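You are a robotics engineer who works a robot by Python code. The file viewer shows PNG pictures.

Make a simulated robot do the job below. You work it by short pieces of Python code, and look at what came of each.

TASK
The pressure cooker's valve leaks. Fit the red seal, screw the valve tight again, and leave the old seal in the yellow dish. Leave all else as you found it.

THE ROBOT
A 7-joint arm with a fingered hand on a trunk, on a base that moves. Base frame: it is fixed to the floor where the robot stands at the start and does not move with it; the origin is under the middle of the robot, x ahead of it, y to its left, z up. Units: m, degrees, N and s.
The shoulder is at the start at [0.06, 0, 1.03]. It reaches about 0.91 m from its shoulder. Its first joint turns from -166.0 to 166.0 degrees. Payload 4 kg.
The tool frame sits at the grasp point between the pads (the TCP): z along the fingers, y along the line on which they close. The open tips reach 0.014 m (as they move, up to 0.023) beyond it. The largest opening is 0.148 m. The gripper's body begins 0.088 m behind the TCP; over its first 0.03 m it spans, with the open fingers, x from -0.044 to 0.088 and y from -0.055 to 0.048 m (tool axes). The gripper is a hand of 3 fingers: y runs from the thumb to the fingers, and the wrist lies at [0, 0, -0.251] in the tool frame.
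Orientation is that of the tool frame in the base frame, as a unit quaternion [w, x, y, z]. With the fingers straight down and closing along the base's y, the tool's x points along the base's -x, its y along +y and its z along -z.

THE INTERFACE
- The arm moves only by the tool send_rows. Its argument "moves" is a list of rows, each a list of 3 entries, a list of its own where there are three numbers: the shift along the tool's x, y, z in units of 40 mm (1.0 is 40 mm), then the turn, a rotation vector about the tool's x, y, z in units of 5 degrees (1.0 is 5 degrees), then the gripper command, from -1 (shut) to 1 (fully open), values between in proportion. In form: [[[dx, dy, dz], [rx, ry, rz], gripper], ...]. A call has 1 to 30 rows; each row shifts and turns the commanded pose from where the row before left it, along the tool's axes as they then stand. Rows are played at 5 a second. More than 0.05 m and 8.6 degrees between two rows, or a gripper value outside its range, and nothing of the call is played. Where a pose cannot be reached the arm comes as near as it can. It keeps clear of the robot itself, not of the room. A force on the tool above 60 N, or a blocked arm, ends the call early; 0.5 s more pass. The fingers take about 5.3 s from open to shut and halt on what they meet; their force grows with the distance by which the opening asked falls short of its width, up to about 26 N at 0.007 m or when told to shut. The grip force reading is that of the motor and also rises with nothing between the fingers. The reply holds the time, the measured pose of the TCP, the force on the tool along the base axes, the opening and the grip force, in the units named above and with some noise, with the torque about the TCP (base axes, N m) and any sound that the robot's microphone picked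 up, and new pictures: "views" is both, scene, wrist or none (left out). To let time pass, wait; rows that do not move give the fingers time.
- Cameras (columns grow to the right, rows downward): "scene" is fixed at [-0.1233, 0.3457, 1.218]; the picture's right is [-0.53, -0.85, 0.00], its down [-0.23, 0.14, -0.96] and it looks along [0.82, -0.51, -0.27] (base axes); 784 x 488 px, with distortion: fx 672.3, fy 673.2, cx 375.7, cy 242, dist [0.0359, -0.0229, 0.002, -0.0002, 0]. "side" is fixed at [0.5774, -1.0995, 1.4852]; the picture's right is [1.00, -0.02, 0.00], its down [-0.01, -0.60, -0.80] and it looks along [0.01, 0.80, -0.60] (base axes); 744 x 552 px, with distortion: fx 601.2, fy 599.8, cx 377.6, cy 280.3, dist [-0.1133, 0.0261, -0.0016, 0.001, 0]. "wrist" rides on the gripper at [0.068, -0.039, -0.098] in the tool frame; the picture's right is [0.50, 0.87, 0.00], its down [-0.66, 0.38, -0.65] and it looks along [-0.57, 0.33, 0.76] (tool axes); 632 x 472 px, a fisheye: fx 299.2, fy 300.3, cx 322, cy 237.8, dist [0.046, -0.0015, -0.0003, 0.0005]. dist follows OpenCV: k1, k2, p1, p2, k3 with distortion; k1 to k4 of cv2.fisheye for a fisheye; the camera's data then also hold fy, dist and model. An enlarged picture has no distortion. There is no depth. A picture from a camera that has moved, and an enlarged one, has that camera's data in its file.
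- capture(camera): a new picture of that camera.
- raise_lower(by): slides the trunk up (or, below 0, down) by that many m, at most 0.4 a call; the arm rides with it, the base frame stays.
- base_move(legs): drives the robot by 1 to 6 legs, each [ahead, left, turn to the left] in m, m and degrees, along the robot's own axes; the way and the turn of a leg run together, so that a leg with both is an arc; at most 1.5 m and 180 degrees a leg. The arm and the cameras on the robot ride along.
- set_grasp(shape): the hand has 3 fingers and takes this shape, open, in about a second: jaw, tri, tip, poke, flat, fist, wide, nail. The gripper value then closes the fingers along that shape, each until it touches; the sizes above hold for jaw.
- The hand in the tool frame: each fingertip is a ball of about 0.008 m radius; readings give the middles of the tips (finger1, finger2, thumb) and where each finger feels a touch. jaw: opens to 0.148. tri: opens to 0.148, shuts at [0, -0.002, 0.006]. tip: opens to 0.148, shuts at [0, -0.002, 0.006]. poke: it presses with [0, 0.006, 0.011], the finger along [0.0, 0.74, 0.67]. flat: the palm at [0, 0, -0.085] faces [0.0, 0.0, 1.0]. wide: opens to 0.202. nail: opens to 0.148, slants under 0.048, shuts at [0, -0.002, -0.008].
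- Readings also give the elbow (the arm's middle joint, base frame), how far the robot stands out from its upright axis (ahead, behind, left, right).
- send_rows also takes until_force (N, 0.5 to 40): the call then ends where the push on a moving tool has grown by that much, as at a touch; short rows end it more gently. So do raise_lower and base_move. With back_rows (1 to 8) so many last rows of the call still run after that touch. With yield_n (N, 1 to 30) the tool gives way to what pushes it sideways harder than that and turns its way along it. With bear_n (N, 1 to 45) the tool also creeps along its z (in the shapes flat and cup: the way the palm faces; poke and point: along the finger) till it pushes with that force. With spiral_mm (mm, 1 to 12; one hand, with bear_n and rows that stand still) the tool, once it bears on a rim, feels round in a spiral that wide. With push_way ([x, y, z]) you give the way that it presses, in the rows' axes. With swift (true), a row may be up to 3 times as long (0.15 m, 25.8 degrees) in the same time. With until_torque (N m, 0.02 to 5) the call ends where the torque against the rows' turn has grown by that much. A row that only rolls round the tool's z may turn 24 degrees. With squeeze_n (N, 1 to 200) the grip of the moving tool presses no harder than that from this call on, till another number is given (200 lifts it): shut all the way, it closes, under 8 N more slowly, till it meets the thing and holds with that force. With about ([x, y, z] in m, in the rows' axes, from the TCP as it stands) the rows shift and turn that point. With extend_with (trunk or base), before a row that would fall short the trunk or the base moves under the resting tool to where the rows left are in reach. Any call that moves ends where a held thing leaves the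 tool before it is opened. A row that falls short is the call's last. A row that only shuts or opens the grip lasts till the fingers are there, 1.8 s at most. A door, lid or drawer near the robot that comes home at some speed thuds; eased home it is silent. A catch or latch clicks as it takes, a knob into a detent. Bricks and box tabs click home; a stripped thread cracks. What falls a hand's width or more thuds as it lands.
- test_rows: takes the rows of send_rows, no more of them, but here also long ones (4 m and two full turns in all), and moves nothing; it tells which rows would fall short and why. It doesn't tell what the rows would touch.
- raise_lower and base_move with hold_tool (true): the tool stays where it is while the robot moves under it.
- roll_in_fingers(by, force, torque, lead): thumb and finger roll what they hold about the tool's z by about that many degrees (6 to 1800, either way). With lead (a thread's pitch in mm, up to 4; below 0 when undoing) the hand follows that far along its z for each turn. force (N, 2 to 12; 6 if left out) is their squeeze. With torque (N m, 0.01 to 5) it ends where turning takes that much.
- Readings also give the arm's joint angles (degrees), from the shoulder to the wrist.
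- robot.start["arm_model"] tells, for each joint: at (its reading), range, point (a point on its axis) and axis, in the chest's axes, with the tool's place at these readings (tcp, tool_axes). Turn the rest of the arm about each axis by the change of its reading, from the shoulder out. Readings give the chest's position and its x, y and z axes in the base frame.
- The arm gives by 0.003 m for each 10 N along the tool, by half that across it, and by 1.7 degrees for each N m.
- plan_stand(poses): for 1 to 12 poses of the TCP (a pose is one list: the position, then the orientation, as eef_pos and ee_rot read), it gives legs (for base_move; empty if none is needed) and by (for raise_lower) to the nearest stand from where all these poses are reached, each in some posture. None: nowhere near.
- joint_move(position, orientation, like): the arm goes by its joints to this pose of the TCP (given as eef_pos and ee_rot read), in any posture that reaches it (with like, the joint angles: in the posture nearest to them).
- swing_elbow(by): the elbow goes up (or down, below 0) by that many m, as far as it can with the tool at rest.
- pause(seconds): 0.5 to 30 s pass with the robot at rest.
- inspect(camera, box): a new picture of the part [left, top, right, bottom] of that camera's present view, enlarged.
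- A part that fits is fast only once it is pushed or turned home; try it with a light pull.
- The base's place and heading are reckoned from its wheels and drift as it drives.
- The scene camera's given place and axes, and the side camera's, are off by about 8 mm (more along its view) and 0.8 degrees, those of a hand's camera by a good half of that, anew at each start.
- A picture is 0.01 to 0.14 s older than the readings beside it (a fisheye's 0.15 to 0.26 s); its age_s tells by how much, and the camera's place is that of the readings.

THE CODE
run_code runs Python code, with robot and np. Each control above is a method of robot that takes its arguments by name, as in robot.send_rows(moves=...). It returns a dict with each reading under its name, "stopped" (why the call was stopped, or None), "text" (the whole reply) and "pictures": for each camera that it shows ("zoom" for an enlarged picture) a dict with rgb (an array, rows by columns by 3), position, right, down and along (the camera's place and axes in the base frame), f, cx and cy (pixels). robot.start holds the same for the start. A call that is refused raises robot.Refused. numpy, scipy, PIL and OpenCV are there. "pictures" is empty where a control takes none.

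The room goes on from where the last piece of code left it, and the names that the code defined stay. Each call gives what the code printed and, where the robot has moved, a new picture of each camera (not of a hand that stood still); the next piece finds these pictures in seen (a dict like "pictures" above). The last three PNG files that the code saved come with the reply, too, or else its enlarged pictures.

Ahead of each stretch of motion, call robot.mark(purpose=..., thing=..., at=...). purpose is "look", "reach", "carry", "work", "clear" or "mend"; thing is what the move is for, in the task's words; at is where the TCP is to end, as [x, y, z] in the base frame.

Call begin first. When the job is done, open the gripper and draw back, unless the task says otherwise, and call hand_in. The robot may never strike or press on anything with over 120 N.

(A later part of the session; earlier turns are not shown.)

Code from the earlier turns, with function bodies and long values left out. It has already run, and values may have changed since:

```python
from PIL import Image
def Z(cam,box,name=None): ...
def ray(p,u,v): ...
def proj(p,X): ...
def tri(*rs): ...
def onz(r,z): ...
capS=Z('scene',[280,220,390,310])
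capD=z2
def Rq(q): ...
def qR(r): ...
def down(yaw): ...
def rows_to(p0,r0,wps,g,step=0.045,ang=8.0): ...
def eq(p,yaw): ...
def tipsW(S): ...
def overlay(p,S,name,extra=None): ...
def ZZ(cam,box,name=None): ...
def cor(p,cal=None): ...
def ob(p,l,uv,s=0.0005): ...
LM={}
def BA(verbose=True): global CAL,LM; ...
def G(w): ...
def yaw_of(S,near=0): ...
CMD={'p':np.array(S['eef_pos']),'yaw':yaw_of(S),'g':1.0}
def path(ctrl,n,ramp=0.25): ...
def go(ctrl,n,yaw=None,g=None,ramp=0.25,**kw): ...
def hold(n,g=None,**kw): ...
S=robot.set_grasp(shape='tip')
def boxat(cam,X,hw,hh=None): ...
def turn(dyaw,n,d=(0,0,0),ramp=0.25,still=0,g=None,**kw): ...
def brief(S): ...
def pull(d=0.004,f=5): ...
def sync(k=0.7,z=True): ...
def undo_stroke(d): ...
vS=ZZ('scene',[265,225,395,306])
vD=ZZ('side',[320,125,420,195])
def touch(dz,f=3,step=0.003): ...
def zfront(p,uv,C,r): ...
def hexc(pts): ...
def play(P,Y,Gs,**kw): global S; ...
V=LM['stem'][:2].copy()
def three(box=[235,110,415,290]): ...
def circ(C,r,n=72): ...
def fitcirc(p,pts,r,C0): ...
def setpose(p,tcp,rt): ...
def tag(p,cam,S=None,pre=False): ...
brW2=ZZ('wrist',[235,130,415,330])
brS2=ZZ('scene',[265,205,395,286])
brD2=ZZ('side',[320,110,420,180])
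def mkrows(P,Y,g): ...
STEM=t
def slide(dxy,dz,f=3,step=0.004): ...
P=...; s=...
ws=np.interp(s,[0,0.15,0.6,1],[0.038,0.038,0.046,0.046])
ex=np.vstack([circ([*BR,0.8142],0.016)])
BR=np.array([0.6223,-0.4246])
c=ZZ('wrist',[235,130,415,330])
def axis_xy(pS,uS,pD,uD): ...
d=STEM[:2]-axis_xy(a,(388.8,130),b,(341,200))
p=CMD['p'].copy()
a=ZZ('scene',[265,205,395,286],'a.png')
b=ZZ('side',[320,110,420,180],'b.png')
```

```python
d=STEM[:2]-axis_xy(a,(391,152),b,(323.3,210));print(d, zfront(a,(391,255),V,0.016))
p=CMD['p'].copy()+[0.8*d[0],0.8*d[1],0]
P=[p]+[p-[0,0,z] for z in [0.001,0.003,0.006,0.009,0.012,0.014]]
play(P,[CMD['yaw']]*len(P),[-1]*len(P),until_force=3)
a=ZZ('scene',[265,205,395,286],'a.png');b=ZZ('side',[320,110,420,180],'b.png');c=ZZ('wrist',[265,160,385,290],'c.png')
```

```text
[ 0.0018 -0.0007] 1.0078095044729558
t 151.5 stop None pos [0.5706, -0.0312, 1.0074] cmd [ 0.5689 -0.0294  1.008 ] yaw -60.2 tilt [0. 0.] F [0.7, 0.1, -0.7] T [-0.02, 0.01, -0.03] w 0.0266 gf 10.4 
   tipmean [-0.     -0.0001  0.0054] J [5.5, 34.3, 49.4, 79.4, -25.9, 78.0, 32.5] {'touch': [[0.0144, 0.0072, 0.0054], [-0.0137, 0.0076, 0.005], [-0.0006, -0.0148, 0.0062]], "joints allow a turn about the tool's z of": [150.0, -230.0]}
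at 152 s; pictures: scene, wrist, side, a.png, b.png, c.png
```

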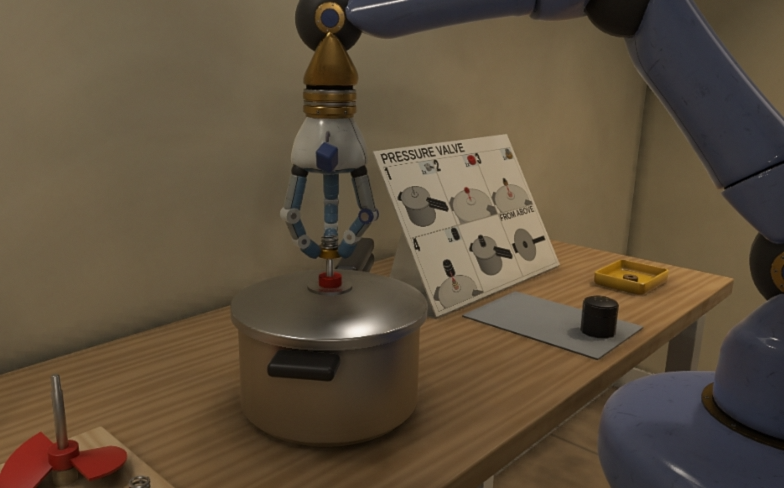

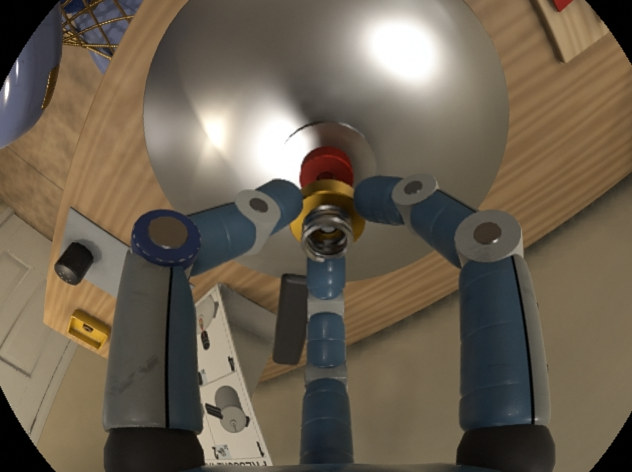

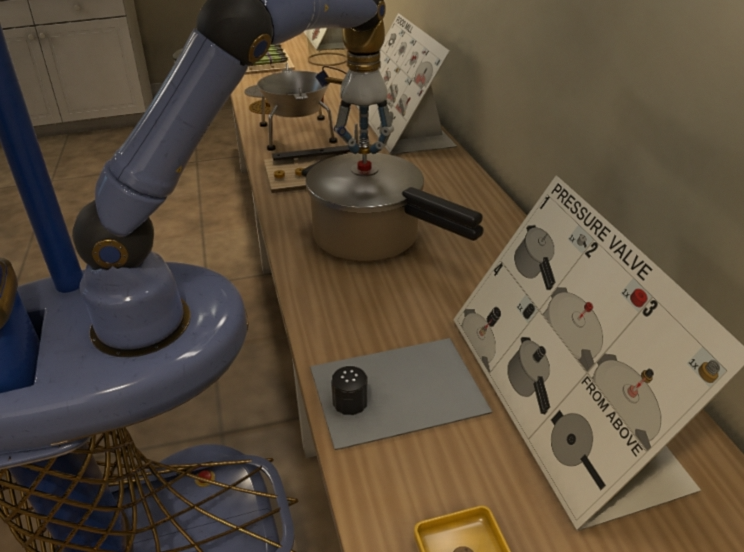

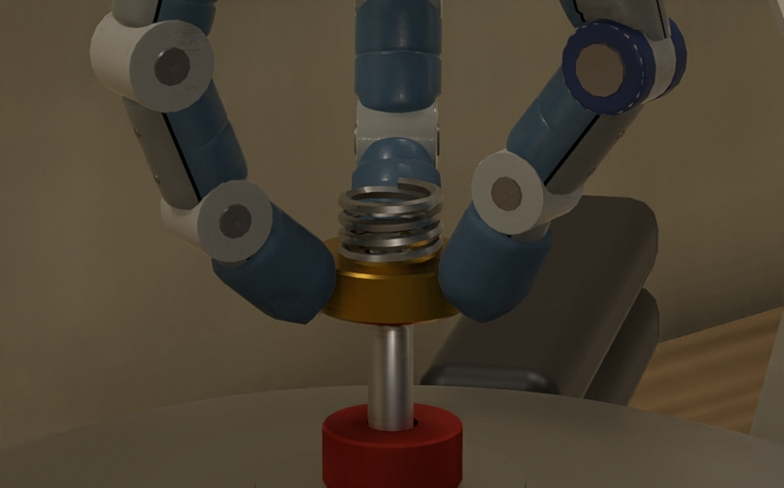

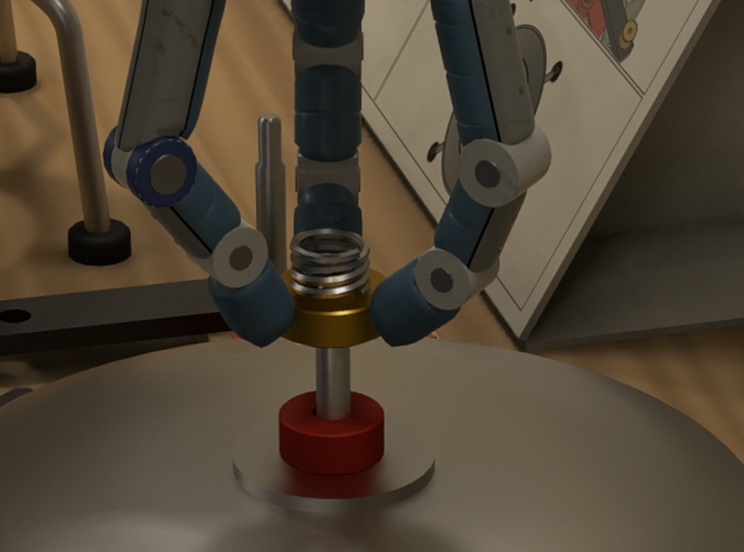

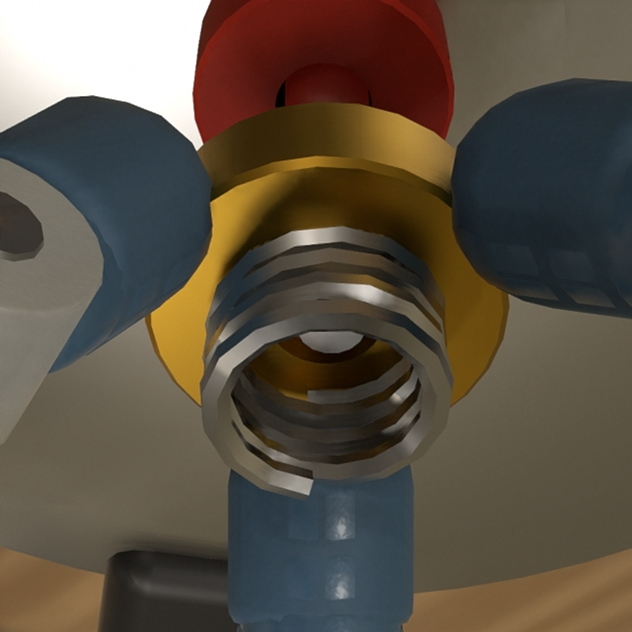

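```python
d=STEM[:2]-axis_xy(a,(390.3,222),b,(330,262));print(d)
robot.mark(purpose='work',thing="slide the spring plate down onto the red seal",at=[V[0],V[1],0.983])
p=CMD['p'].copy()+[d[0],d[1],0]
P=[p-[0,0,z] for z in [0.002,0.005,0.008,0.012,0.016,0.020,0.023,0.026,0.029,0.031]]
play(P,[CMD['yaw']]*len(P),[-1]*len(P),until_force=3)
a,b,c=three([235,130,415,330])
```

```text
[ 0.0003 -0.    ]
t 154.0 stop stopped in row 10: the force on the tool changed by as much as was asked; the commanded pose now lies on the row's line, as far along as the tool got pos [0.5701, -0.0305, 0.9822] cmd [ 0.5692 -0.0294  0.9822] yaw -60.0 tilt [0. 0.] F [0.1, -1.0, -0.3] T [0.01, 0.02, -0.05] w 0.0266 gf 10.0 
   tipmean [-0.0002  0.0001  0.006 ] J [6.2, 35.8, 50.0, 82.4, -27.6, 74.6, 34.0] {'touch': [[0.0143, 0.0065, 0.0045], [-0.015, 0.0064, 0.0061], [-0.0002, -0.015, 0.0057]], "joints allow a turn about the tool's z of": [150.0, -230.0]}
at 154 s; pictures: scene, wrist, side, a.png, b.png, c.png
```

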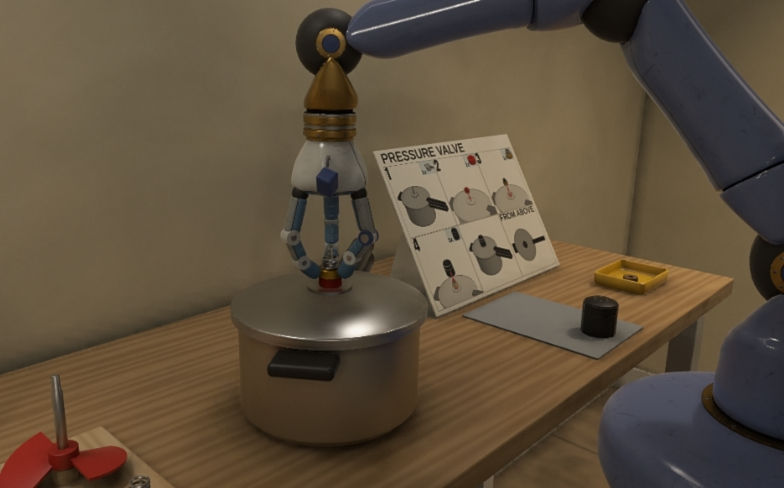

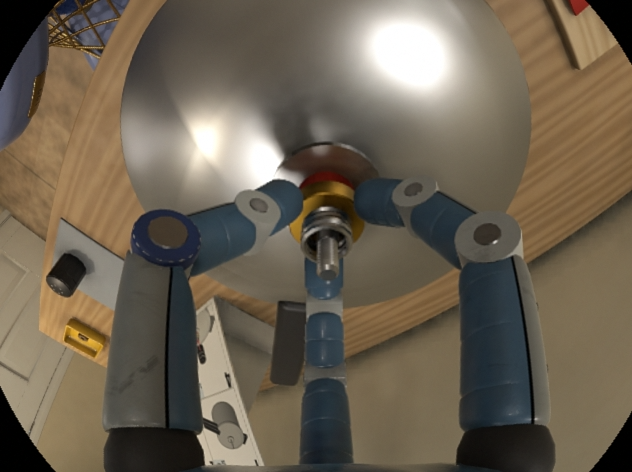

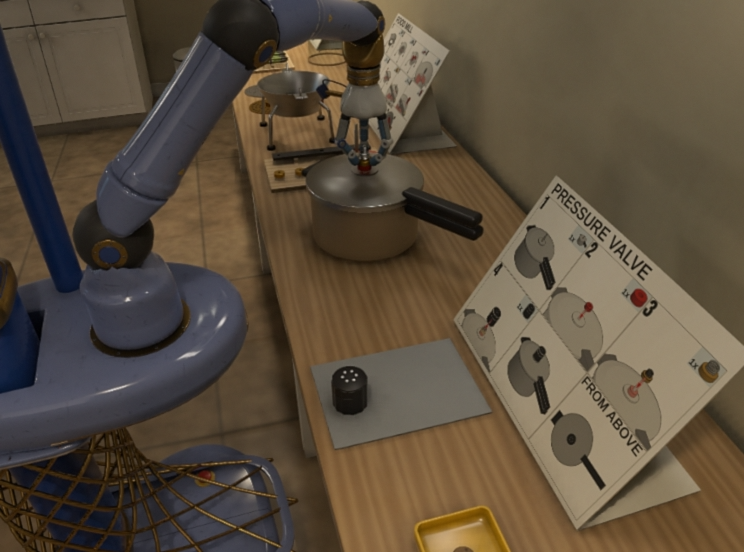

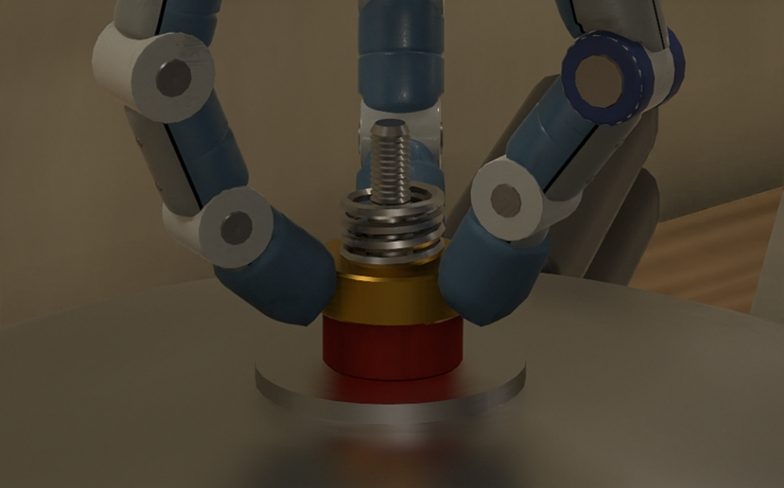

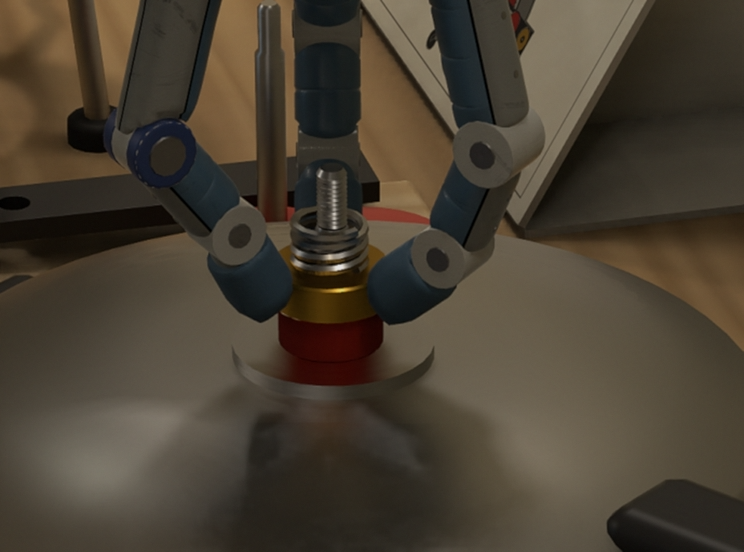

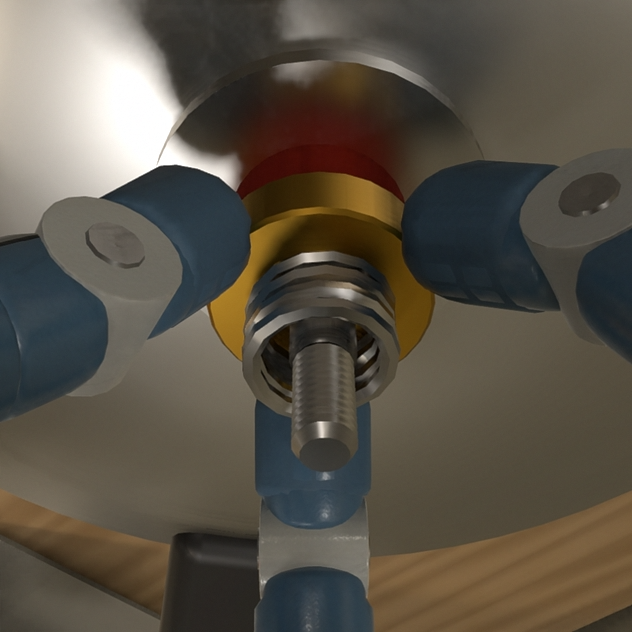

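```python
CP=LM['capm'][:2].copy()
robot.mark(purpose='clear',thing="the spring plate on the stem",at=[V[0],V[1],1.04])
hold(1,g=G(0.042));sync(0.6)
robot.mark(purpose='reach',thing="the valve's cap on the mat",at=[CP[0],CP[1],0.837])
P,s=path([[V[0],V[1],1.05],[V[0],V[1],1.09],[V[0],V[1],1.11],[0.60,-0.2,1.06],[CP[0]+0.02,CP[1],1.0],[CP[0],CP[1],0.97],[CP[0],CP[1],0.93],[CP[0],CP[1],0.868]],23,0.3)
Y=CMD['yaw']+s*(60-CMD['yaw'])
print(P[:7],P[-7:]);t=robot.test_rows(moves=mkrows(P,Y,0))['text'];print(t)
if t.startswith('every'):
    ws=np.interp(s,[0,0.1,0.6,1],[0.042,0.042,0.070,0.070])
    play(P,Y,[G(w) for w in ws])
    a=ZZ('scene',[540,260,670,341]);b=ZZ('side',[290,330,410,420]);c=ZZ('wrist',[215,130,435,330])
    overlay(cor(a),S,'a.png',LM['capm']);overlay(cor(b),S,'b.png',LM['capm']);overlay(cor(c),S,'c.png',LM['capm']);print(c['tcp'])
```

```text
t 155.1 stop None pos [0.5701, -0.0303, 0.9819] cmd [ 0.5692 -0.0294  0.9822] yaw -60.0 tilt [-0.1   0.06] F [0.0, -0.9, 0.1] T [0.0, -0.02, -0.03] w 0.0407 gf 0.0 
   tipmean [-0.0001 -0.0004  0.0062] J [6.2, 35.8, 50.0, 82.4, -27.6, 74.5, 34.0] {'mean force': [0.22, -0.09, 0.39], "joints allow a turn about the tool's z of": [150.0, -230.0]}
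[[ 0.5698 -0.0299  0.9849]
 [ 0.5698 -0.03    0.9934]
 [ 0.5699 -0.0301  1.0076]
 [ 0.5701 -0.0309  1.0275]
 [ 0.5709 -0.0373  1.0521]
 [ 0.5729 -0.0626  1.0689]
 [ 0.5746 -0.0994  1.0713]] [[ 0.5555 -0.4693  0.9605]
 [ 0.5512 -0.4897  0.9374]
 [ 0.5486 -0.4979  0.9134]
 [ 0.5478 -0.4995  0.8936]
 [ 0.5477 -0.4997  0.8794]
 [ 0.5476 -0.4997  0.8708]
 [ 0.5476 -0.4997  0.868 ]]
every row is in reach
fingertips at the last pose, as now bent (base frame): [[0.522, -0.515, 0.863], [0.547, -0.472, 0.863], [0.572, -0.515, 0.863]]
t 160.0 stop None pos [0.5481, -0.4999, 0.8699] cmd [ 0.5476 -0.4997  0.868 ] yaw 60.0 tilt [-0.26 -0.02] F [-1.0, 0.0, 0.2] T [0.04, -0.01, 0.0] w 0.0685 gf 0.0 
   tipmean [0.0001 0.0001 0.0057] J [98.6, 41.4, 77.8, 124.7, -50.2, 57.4, -123.3] {"joints allow a turn about the tool's z of": [340.0, -60.0]}
a.png [546.5079 249.423 ] 31.307905909431415
a.png [261.0699 251.5533] 31.414933344557745
a.png [314.8859 169.5462] 29.604549854587475
b.png [208.5589 341.1511] 34.56811002136478
b.png [371.6774 146.4661] 32.529478534656235
b.png [527.0128 336.5049] 34.471416933375295
c.png [588.3827 170.4258] 58.041242710394286
c.png [318.3214 471.2628] 41.8169337457309
c.png [ 55.4778 174.2567] 57.592945778825936
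[ 0.5482 -0.4993  0.8698]
at 160 s; pictures: scene, wrist, side, a.png, b.png, c.png
```

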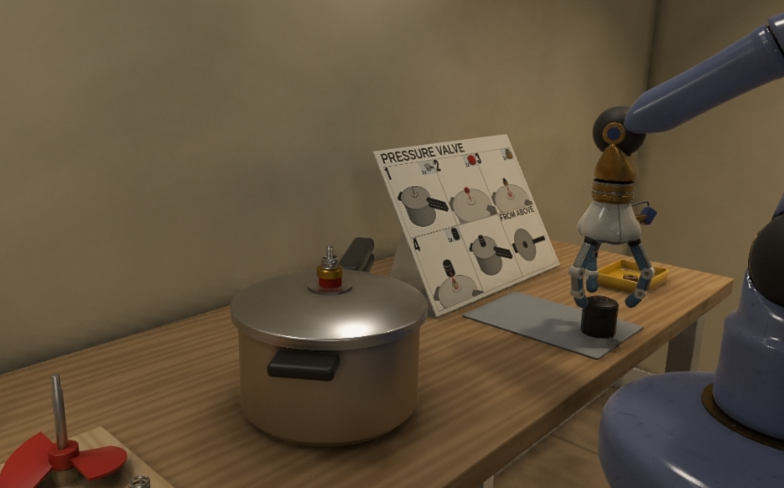

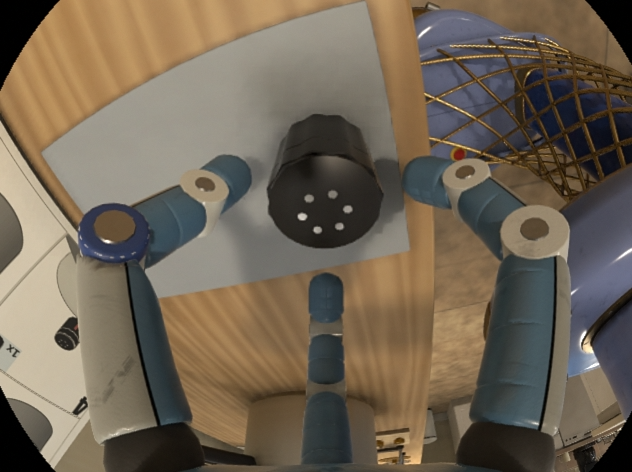

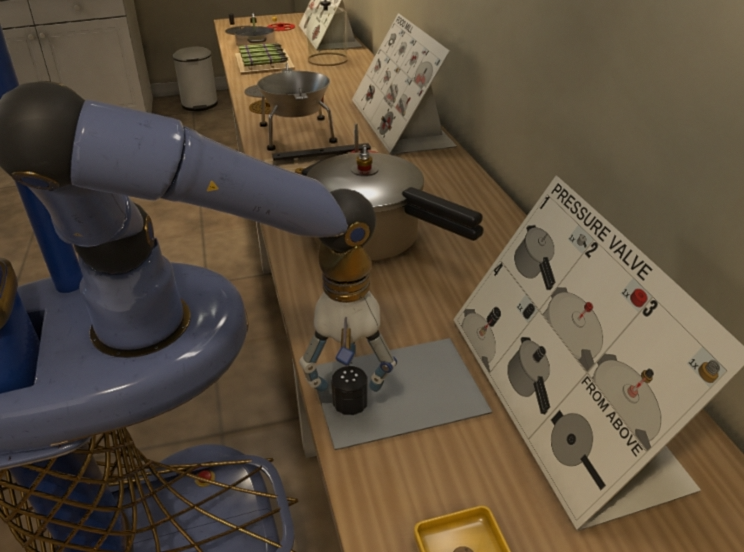

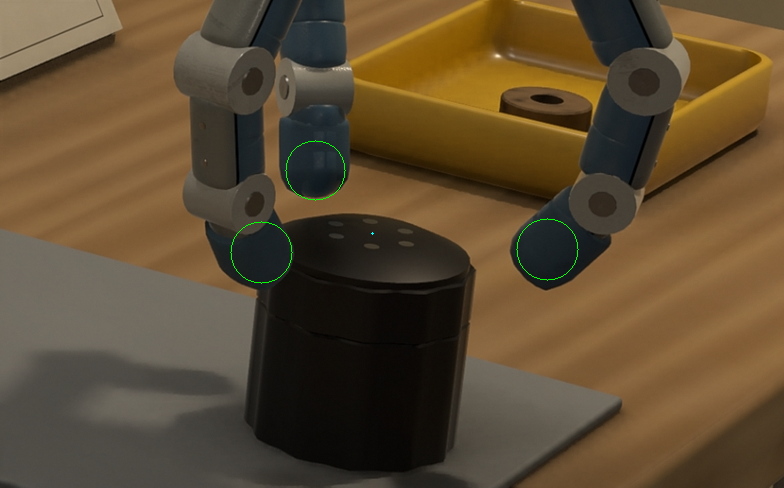

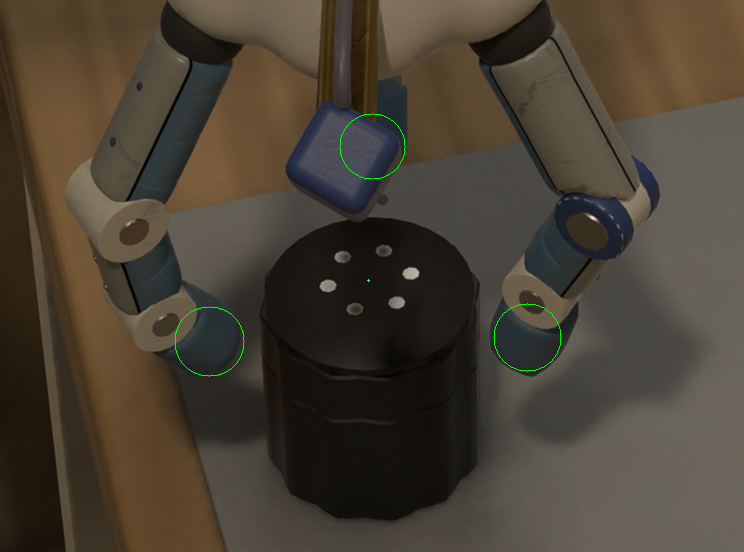

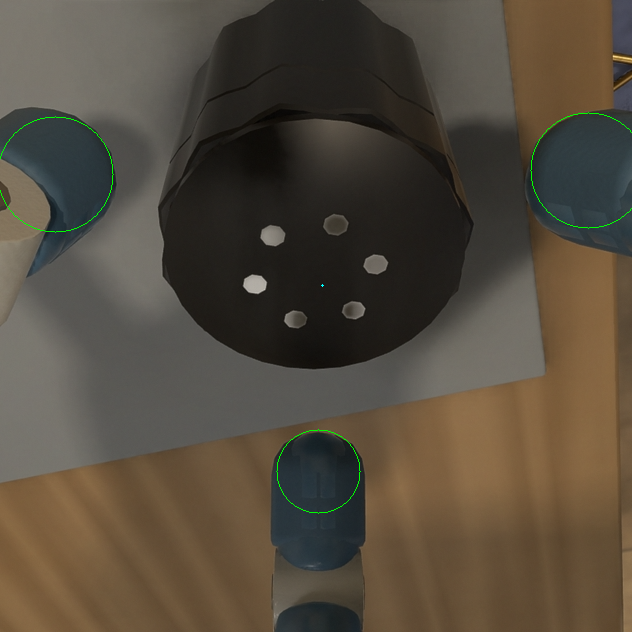

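```python
CMD['p']=np.array([0.5476,-0.4995,0.8695])
go([[CP[0],CP[1],0.86],[CP[0],CP[1],0.8365]],5,g=G(0.062),ramp=0.3)
hold(2,g=-1,squeeze_n=200)
gW=ZZ('wrist',[235,110,415,330])
if 0.04<S['gripper_width']<0.053:
    robot.mark(purpose='carry',thing="the valve's cap, onto the stem",at=[V[0],V[1],0.994])
    ctrl=[[CP[0],CP[1],0.94],[CP[0]+0.04,CP[1]+0.02,1.03],[0.60,-0.25,1.09],[V[0],V[1],1.14],[V[0],V[1],1.10],[V[0],V[1],1.07],[V[0],V[1],1.019]]
    P,s=path(ctrl,23,0.3);print(P[-9:])
    t=robot.test_rows(moves=mkrows(P,60+s*87,0))['text'];print(t)
    if t.startswith('every'): go(ctrl,23,yaw=147,ramp=0.3)
a=ZZ('scene',[265,200,410,290],'a.png');b=ZZ('side',[320,110,420,180],'b.png');c=ZZ('wrist',[235,90,415,330],'c.png')
```

```text
t 161.4 stop None pos [0.5465, -0.5025, 0.8353] cmd [ 0.5476 -0.4997  0.8365] yaw 59.7 tilt [-0.26 -0.01] F [0.8, -0.4, -0.4] T [-0.01, -0.05, 0.0] w 0.0629 gf 0.0 
   tipmean [ 0.0003 -0.0001  0.0058] J [95.0, 43.6, 71.7, 126.2, -55.0, 53.2, -120.3] {"joints allow a turn about the tool's z of": [360.0, -60.0]}
t 163.2 stop None pos [0.5466, -0.5024, 0.8353] cmd [ 0.5476 -0.4997  0.8365] yaw 59.7 tilt [-0.26 -0.01] F [0.0, 0.1, 0.2] T [-0.03, -0.01, -0.03] w 0.0457 gf 26.1 
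   tipmean [-0.0008 -0.0004  0.0052] J [95.0, 43.6, 71.7, 126.2, -55.1, 53.2, -120.3] {'mean force': [0.22, 0.02, -0.05], 'touch': [[0.0196, 0.0138, 0.0056], [-0.0207, 0.0134, 0.0062], [0.0004, -0.0252, 0.0049]], "joints allow a turn about the tool's z of": [360.0, -60.0]}
[[ 0.5788 -0.1581  1.0902]
 [ 0.577  -0.118   1.0948]
 [ 0.5746 -0.0801  1.0944]
 [ 0.5722 -0.0494  1.0856]
 [ 0.5706 -0.0334  1.0656]
 [ 0.5702 -0.0304  1.0454]
 [ 0.5702 -0.0301  1.0307]
 [ 0.5702 -0.0301  1.0219]
 [ 0.5702 -0.0301  1.019 ]]
every row is in reach
fingertips at the last pose, as now bent (base frame): [[0.582, -0.057, 1.014], [0.54, -0.029, 1.013], [0.587, -0.006, 1.014]]
t 168.2 stop None pos [0.5711, -0.0317, 1.0185] cmd [ 0.5702 -0.0301  1.019 ] yaw 146.8 tilt [-0.22  0.07] F [0.9, -0.4, -1.5] T [-0.01, -0.03, 0.02] w 0.0457 gf 25.9 
   tipmean [ 0.0002 -0.0001  0.0052] J [16.1, 48.9, 79.1, 77.6, -47.6, 90.1, -161.1] {'touch': [[0.0217, 0.0126, 0.005], [-0.0209, 0.0141, 0.0058], [0.0006, -0.025, 0.0051]], "joints allow a turn about the tool's z of": [360.0, -20.0]}
at 168 s; pictures: scene, wrist, side, a.png, b.png, c.png
```

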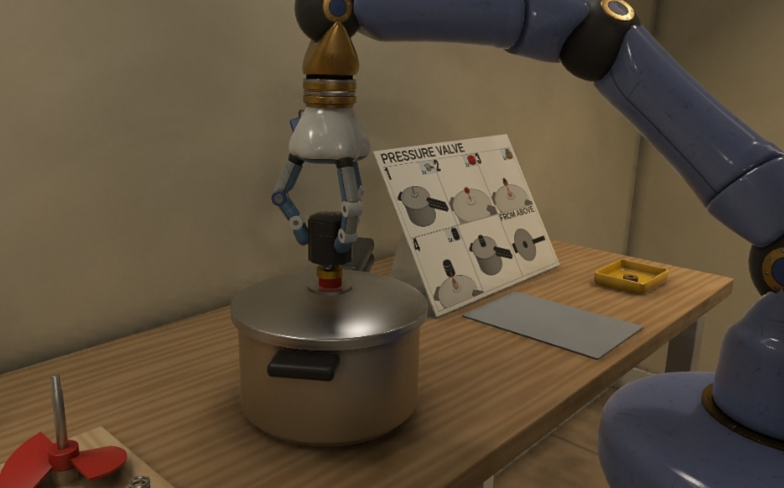

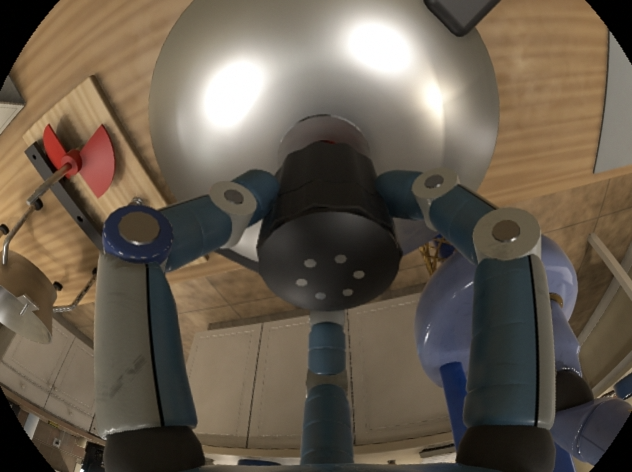

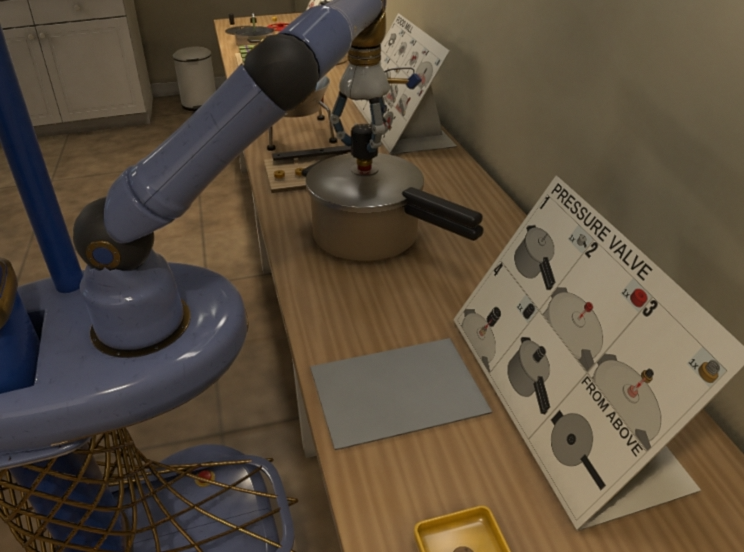

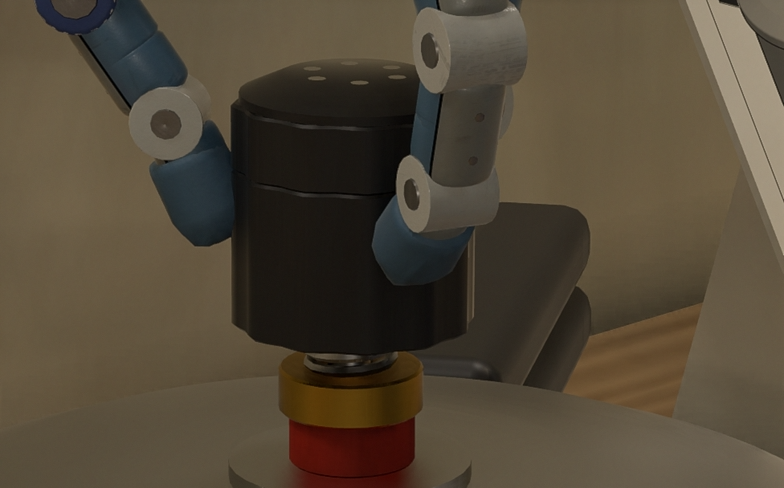

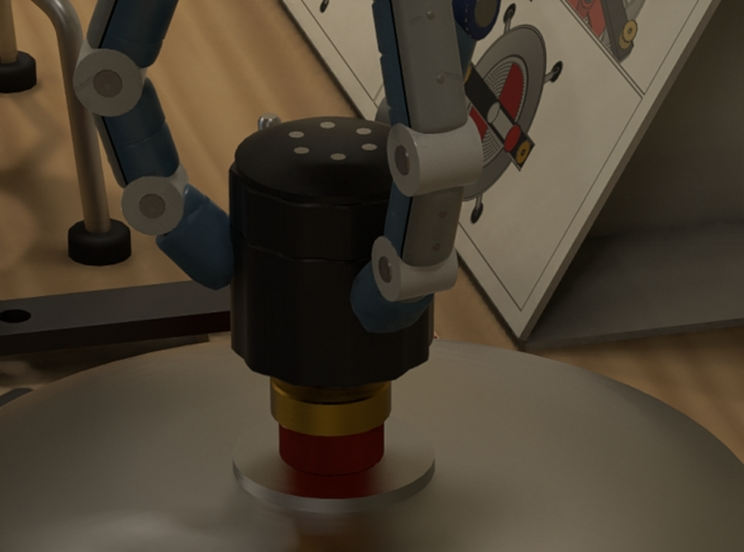

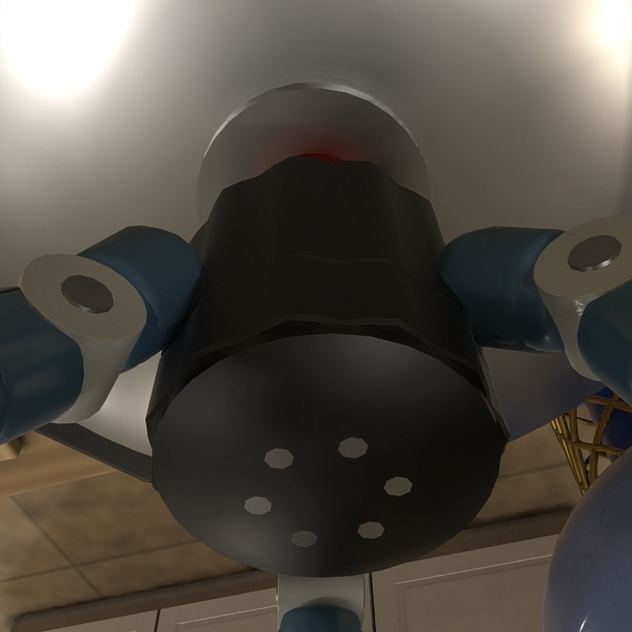

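```python
CAP0=tri(ray(cor(capS),*hexc([(329,97),(372,93),(406,101),(397,113),(353,116.5),(319,108.5)])),ray(cor(capD),*hexc([(315,158),(344,153.5),(368.5,161.5),(363,174.5),(333,179),(309,170.5)])))[0]
h,e=tri(ray(cor(a),*hexc([(312,69),(350,63),(391,67.5),(397,77),(359,82.5),(317,78.5)])),ray(cor(b),*hexc([(296,134),(327.5,125),(363.5,131),(370,147),(338,156.5),(302,150.5)])))
d=CAP0-h;print(CAP0,d,e)
robot.mark(purpose='work',thing="set the cap on the valve's thread",at=[V[0],V[1],0.993])
p=CMD['p'].copy()+[0.75*d[0],0.75*d[1],0]
P=[p-[0,0,z] for z in [0.003,0.007,0.011,0.015,0.018,0.021,0.0235,0.026,0.028,0.030,0.032]]
play(P,[CMD['yaw']]*len(P),[-1]*len(P),until_force=4)
def capviews(): return ZZ('scene',[280,220,390,310],'a.png'),ZZ('side',[320,115,420,205],'b.png')
a,b=capviews()
```

```text
[ 0.5705 -0.0299  1.0131] [-0.0007  0.0018 -0.0311] [0.0001, 0.0001]
t 170.1 stop stopped in row 7: the force on the tool changed by as much as was asked; the commanded pose now lies on the row's line, as far along as the tool got pos [0.5696, -0.029, 1.0011] cmd [ 0.5697 -0.0288  1.0011] yaw 146.8 tilt [-0.22  0.07] F [0.2, 0.1, 1.3] T [-0.03, -0.01, 0.01] w 0.0456 gf 26.1 
   tipmean [0.0001 0.0007 0.0051] J [16.5, 49.6, 78.3, 80.2, -48.1, 87.6, -160.0] {'touch': [[0.0209, 0.0127, 0.0052], [-0.0206, 0.0138, 0.0049], [0.0014, -0.0252, 0.0053]], "joints allow a turn about the tool's z of": [360.0, -20.0]}
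at 170 s; pictures: scene, wrist, side, a.png, b.png
```

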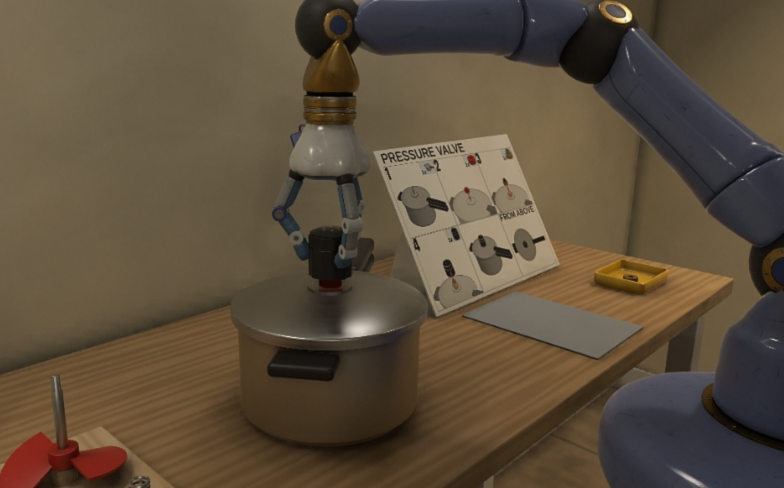

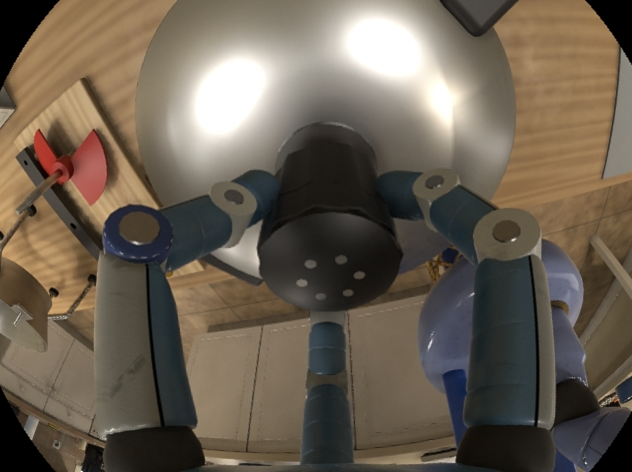

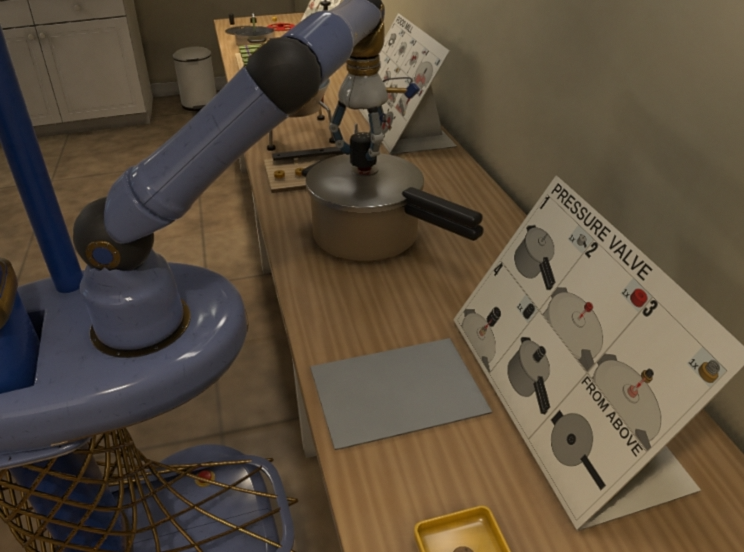

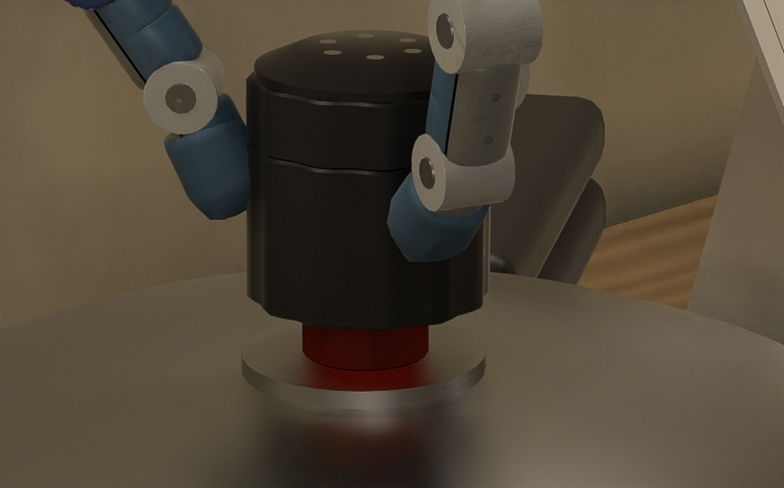

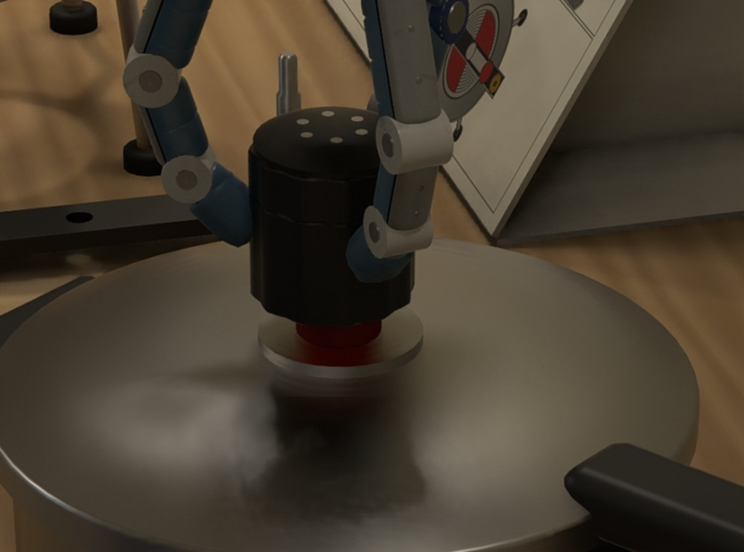

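```python
h,e=tri(ray(cor(a),*hexc([(327,41),(364.5,35),(406,40),(413,51),(375,57),(332,52.5)])),ray(cor(b),*hexc([(303,121.5),(328,113.5),(357,118.5),(362,132),(336,140),(306,135)])))
d=CAP0-h;print(d,e)
p=CMD['p'].copy()+[0.8*d[0],0.8*d[1],0]
P=[p-[0,0,z] for z in [-0.0003,0.0005,0.002,0.004,0.006,0.008,0.010,0.012,0.014]]
play(P,[CMD['yaw']]*len(P),[-1]*len(P),until_force=4)
a,b=capviews()
```

```text
[ 0.0019  0.0008 -0.0135] [0.0, 0.0]
t 172.3 stop stopped in row 8: the force on the tool changed by as much as was asked; the commanded pose now lies on the row's line, as far along as the tool got pos [0.5723, -0.0299, 0.9929] cmd [ 0.5712 -0.0281  0.9929] yaw 146.8 tilt [-0.14 -0.08] F [-0.5, -0.5, 1.5] T [-0.14, -0.05, 0.04] w 0.046 gf 25.6 
   tipmean [0.0001 0.0007 0.0051] J [16.3, 50.2, 77.6, 80.6, -48.6, 86.8, -160.1] {'touch': [[0.021, 0.0129, 0.0058], [-0.0212, 0.0141, 0.005], [0.001, -0.025, 0.005]], "joints allow a turn about the tool's z of": [360.0, -20.0]}
at 172 s; pictures: scene, wrist, side, a.png, b.png
```

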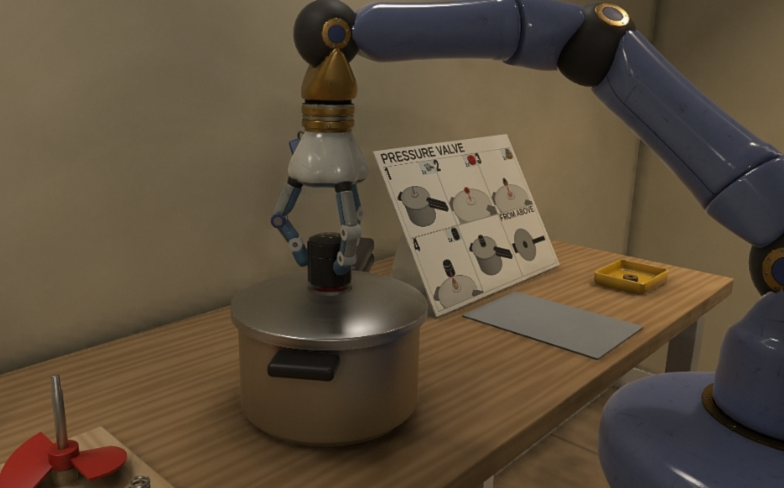

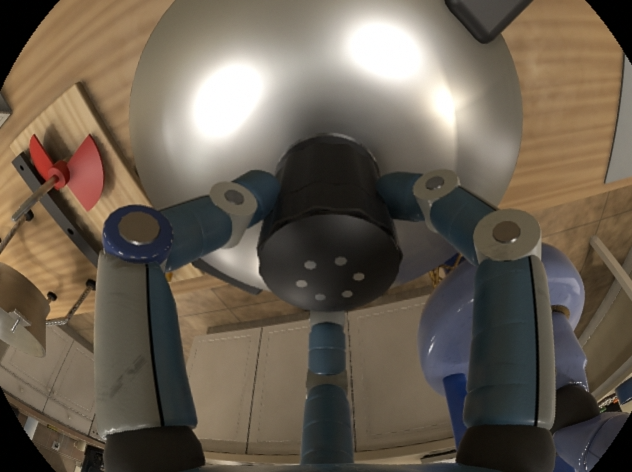

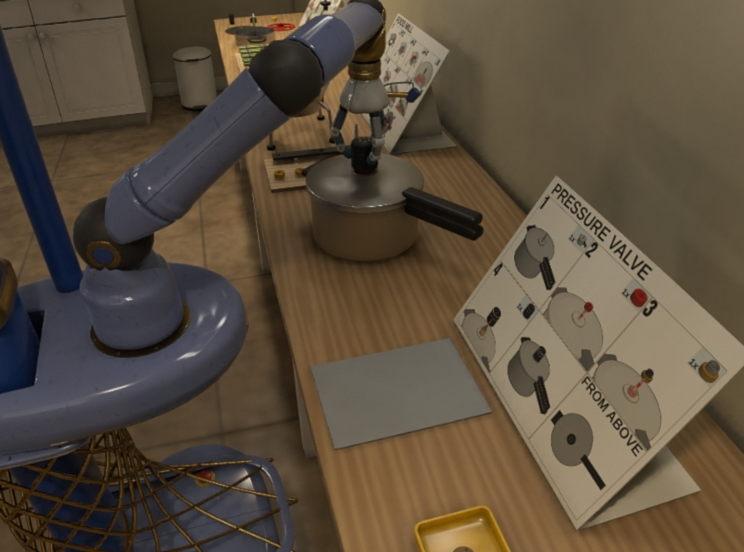

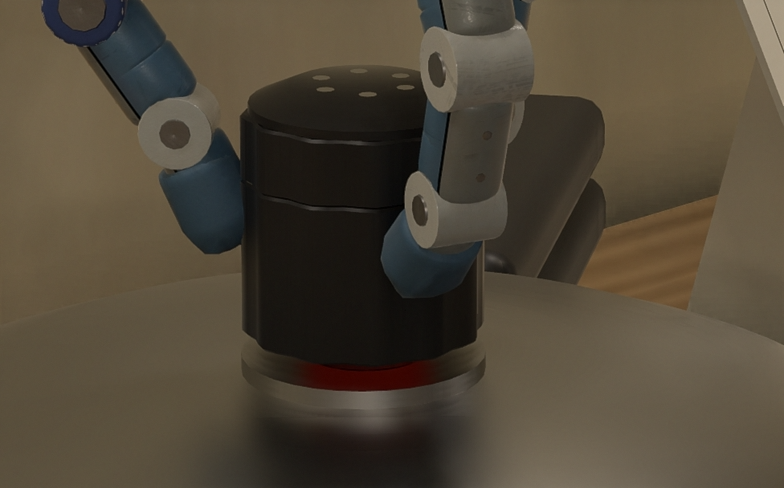

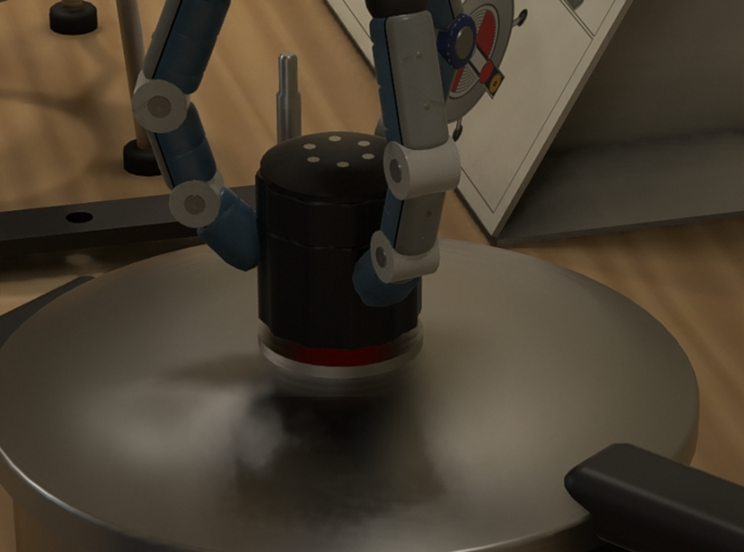

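```python
robot.mark(purpose='work',thing="screw the valve's cap tight",at=[V[0],V[1],0.988])
turn(-340,20,ramp=0.2,bear_n=4,until_torque=0.35)
print(S['text'])
a,b=capviews()
```

```text
t 176.8 stop None pos [0.5721, -0.0294, 0.9903] cmd [ 0.5712 -0.0281  0.9903] yaw -193.2 tilt [0. 0.] F [0.2, 0.3, 3.0] T [-0.07, -0.01, 0.04] w 0.0467 gf 26.1 
   tipmean [0.0001 0.0007 0.0051] J [-24.6, 27.5, 2.0, 81.1, -0.9, 71.3, 148.2] {'touch': [[0.0202, 0.0128, 0.0047], [-0.0212, 0.0139, 0.0048], [0.001, -0.0249, 0.0057]], "joints allow a turn about the tool's z of": [30.0, -360.0]}
time_s: 176.8
eef_pos: [0.5721, -0.0294, 0.9903]
ee_rot: [0.0, 0.993, -0.115, 0.0]
contact_force: [0.2, 0.3, 3.0]
ft_torque: [-0.07, -0.01, 0.04]
gripper_width: 0.0467
grip_force: 26.1
shape: tip
fingertips: [[0.0251, 0.0153, 0.0054], [-0.0248, 0.0161, 0.0044], [-0.0001, -0.0294, 0.0054]]
touch: [[0.0202, 0.0128, 0.0047], [-0.0212, 0.0139, 0.0048], [0.001, -0.0249, 0.0057]]
joint angles: [-24.6, 27.5, 2.0, 81.1, -0.9, 71.3, 148.2]
elbow: [0.3464, -0.255, 1.3079]
joints allow a turn about the tool's z of: [30.0, -360.0]
trunk travel left (down, up): [-0.464, 0.126]
robot x, y, heading: [0.1521, -0.4004, 18.0]
stands out: [0.624, 0.326, 0.325, 0.319]
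chest position: [0.1516, -0.4022, 1.028]
chest axes: [[0.95, 0.3122, 0.0001], [-0.3122, 0.95, -0.0001], [-0.0001, 0.0, 1.0]]
at 177 s; pictures: scene, wrist, side, a.png, b.png
```

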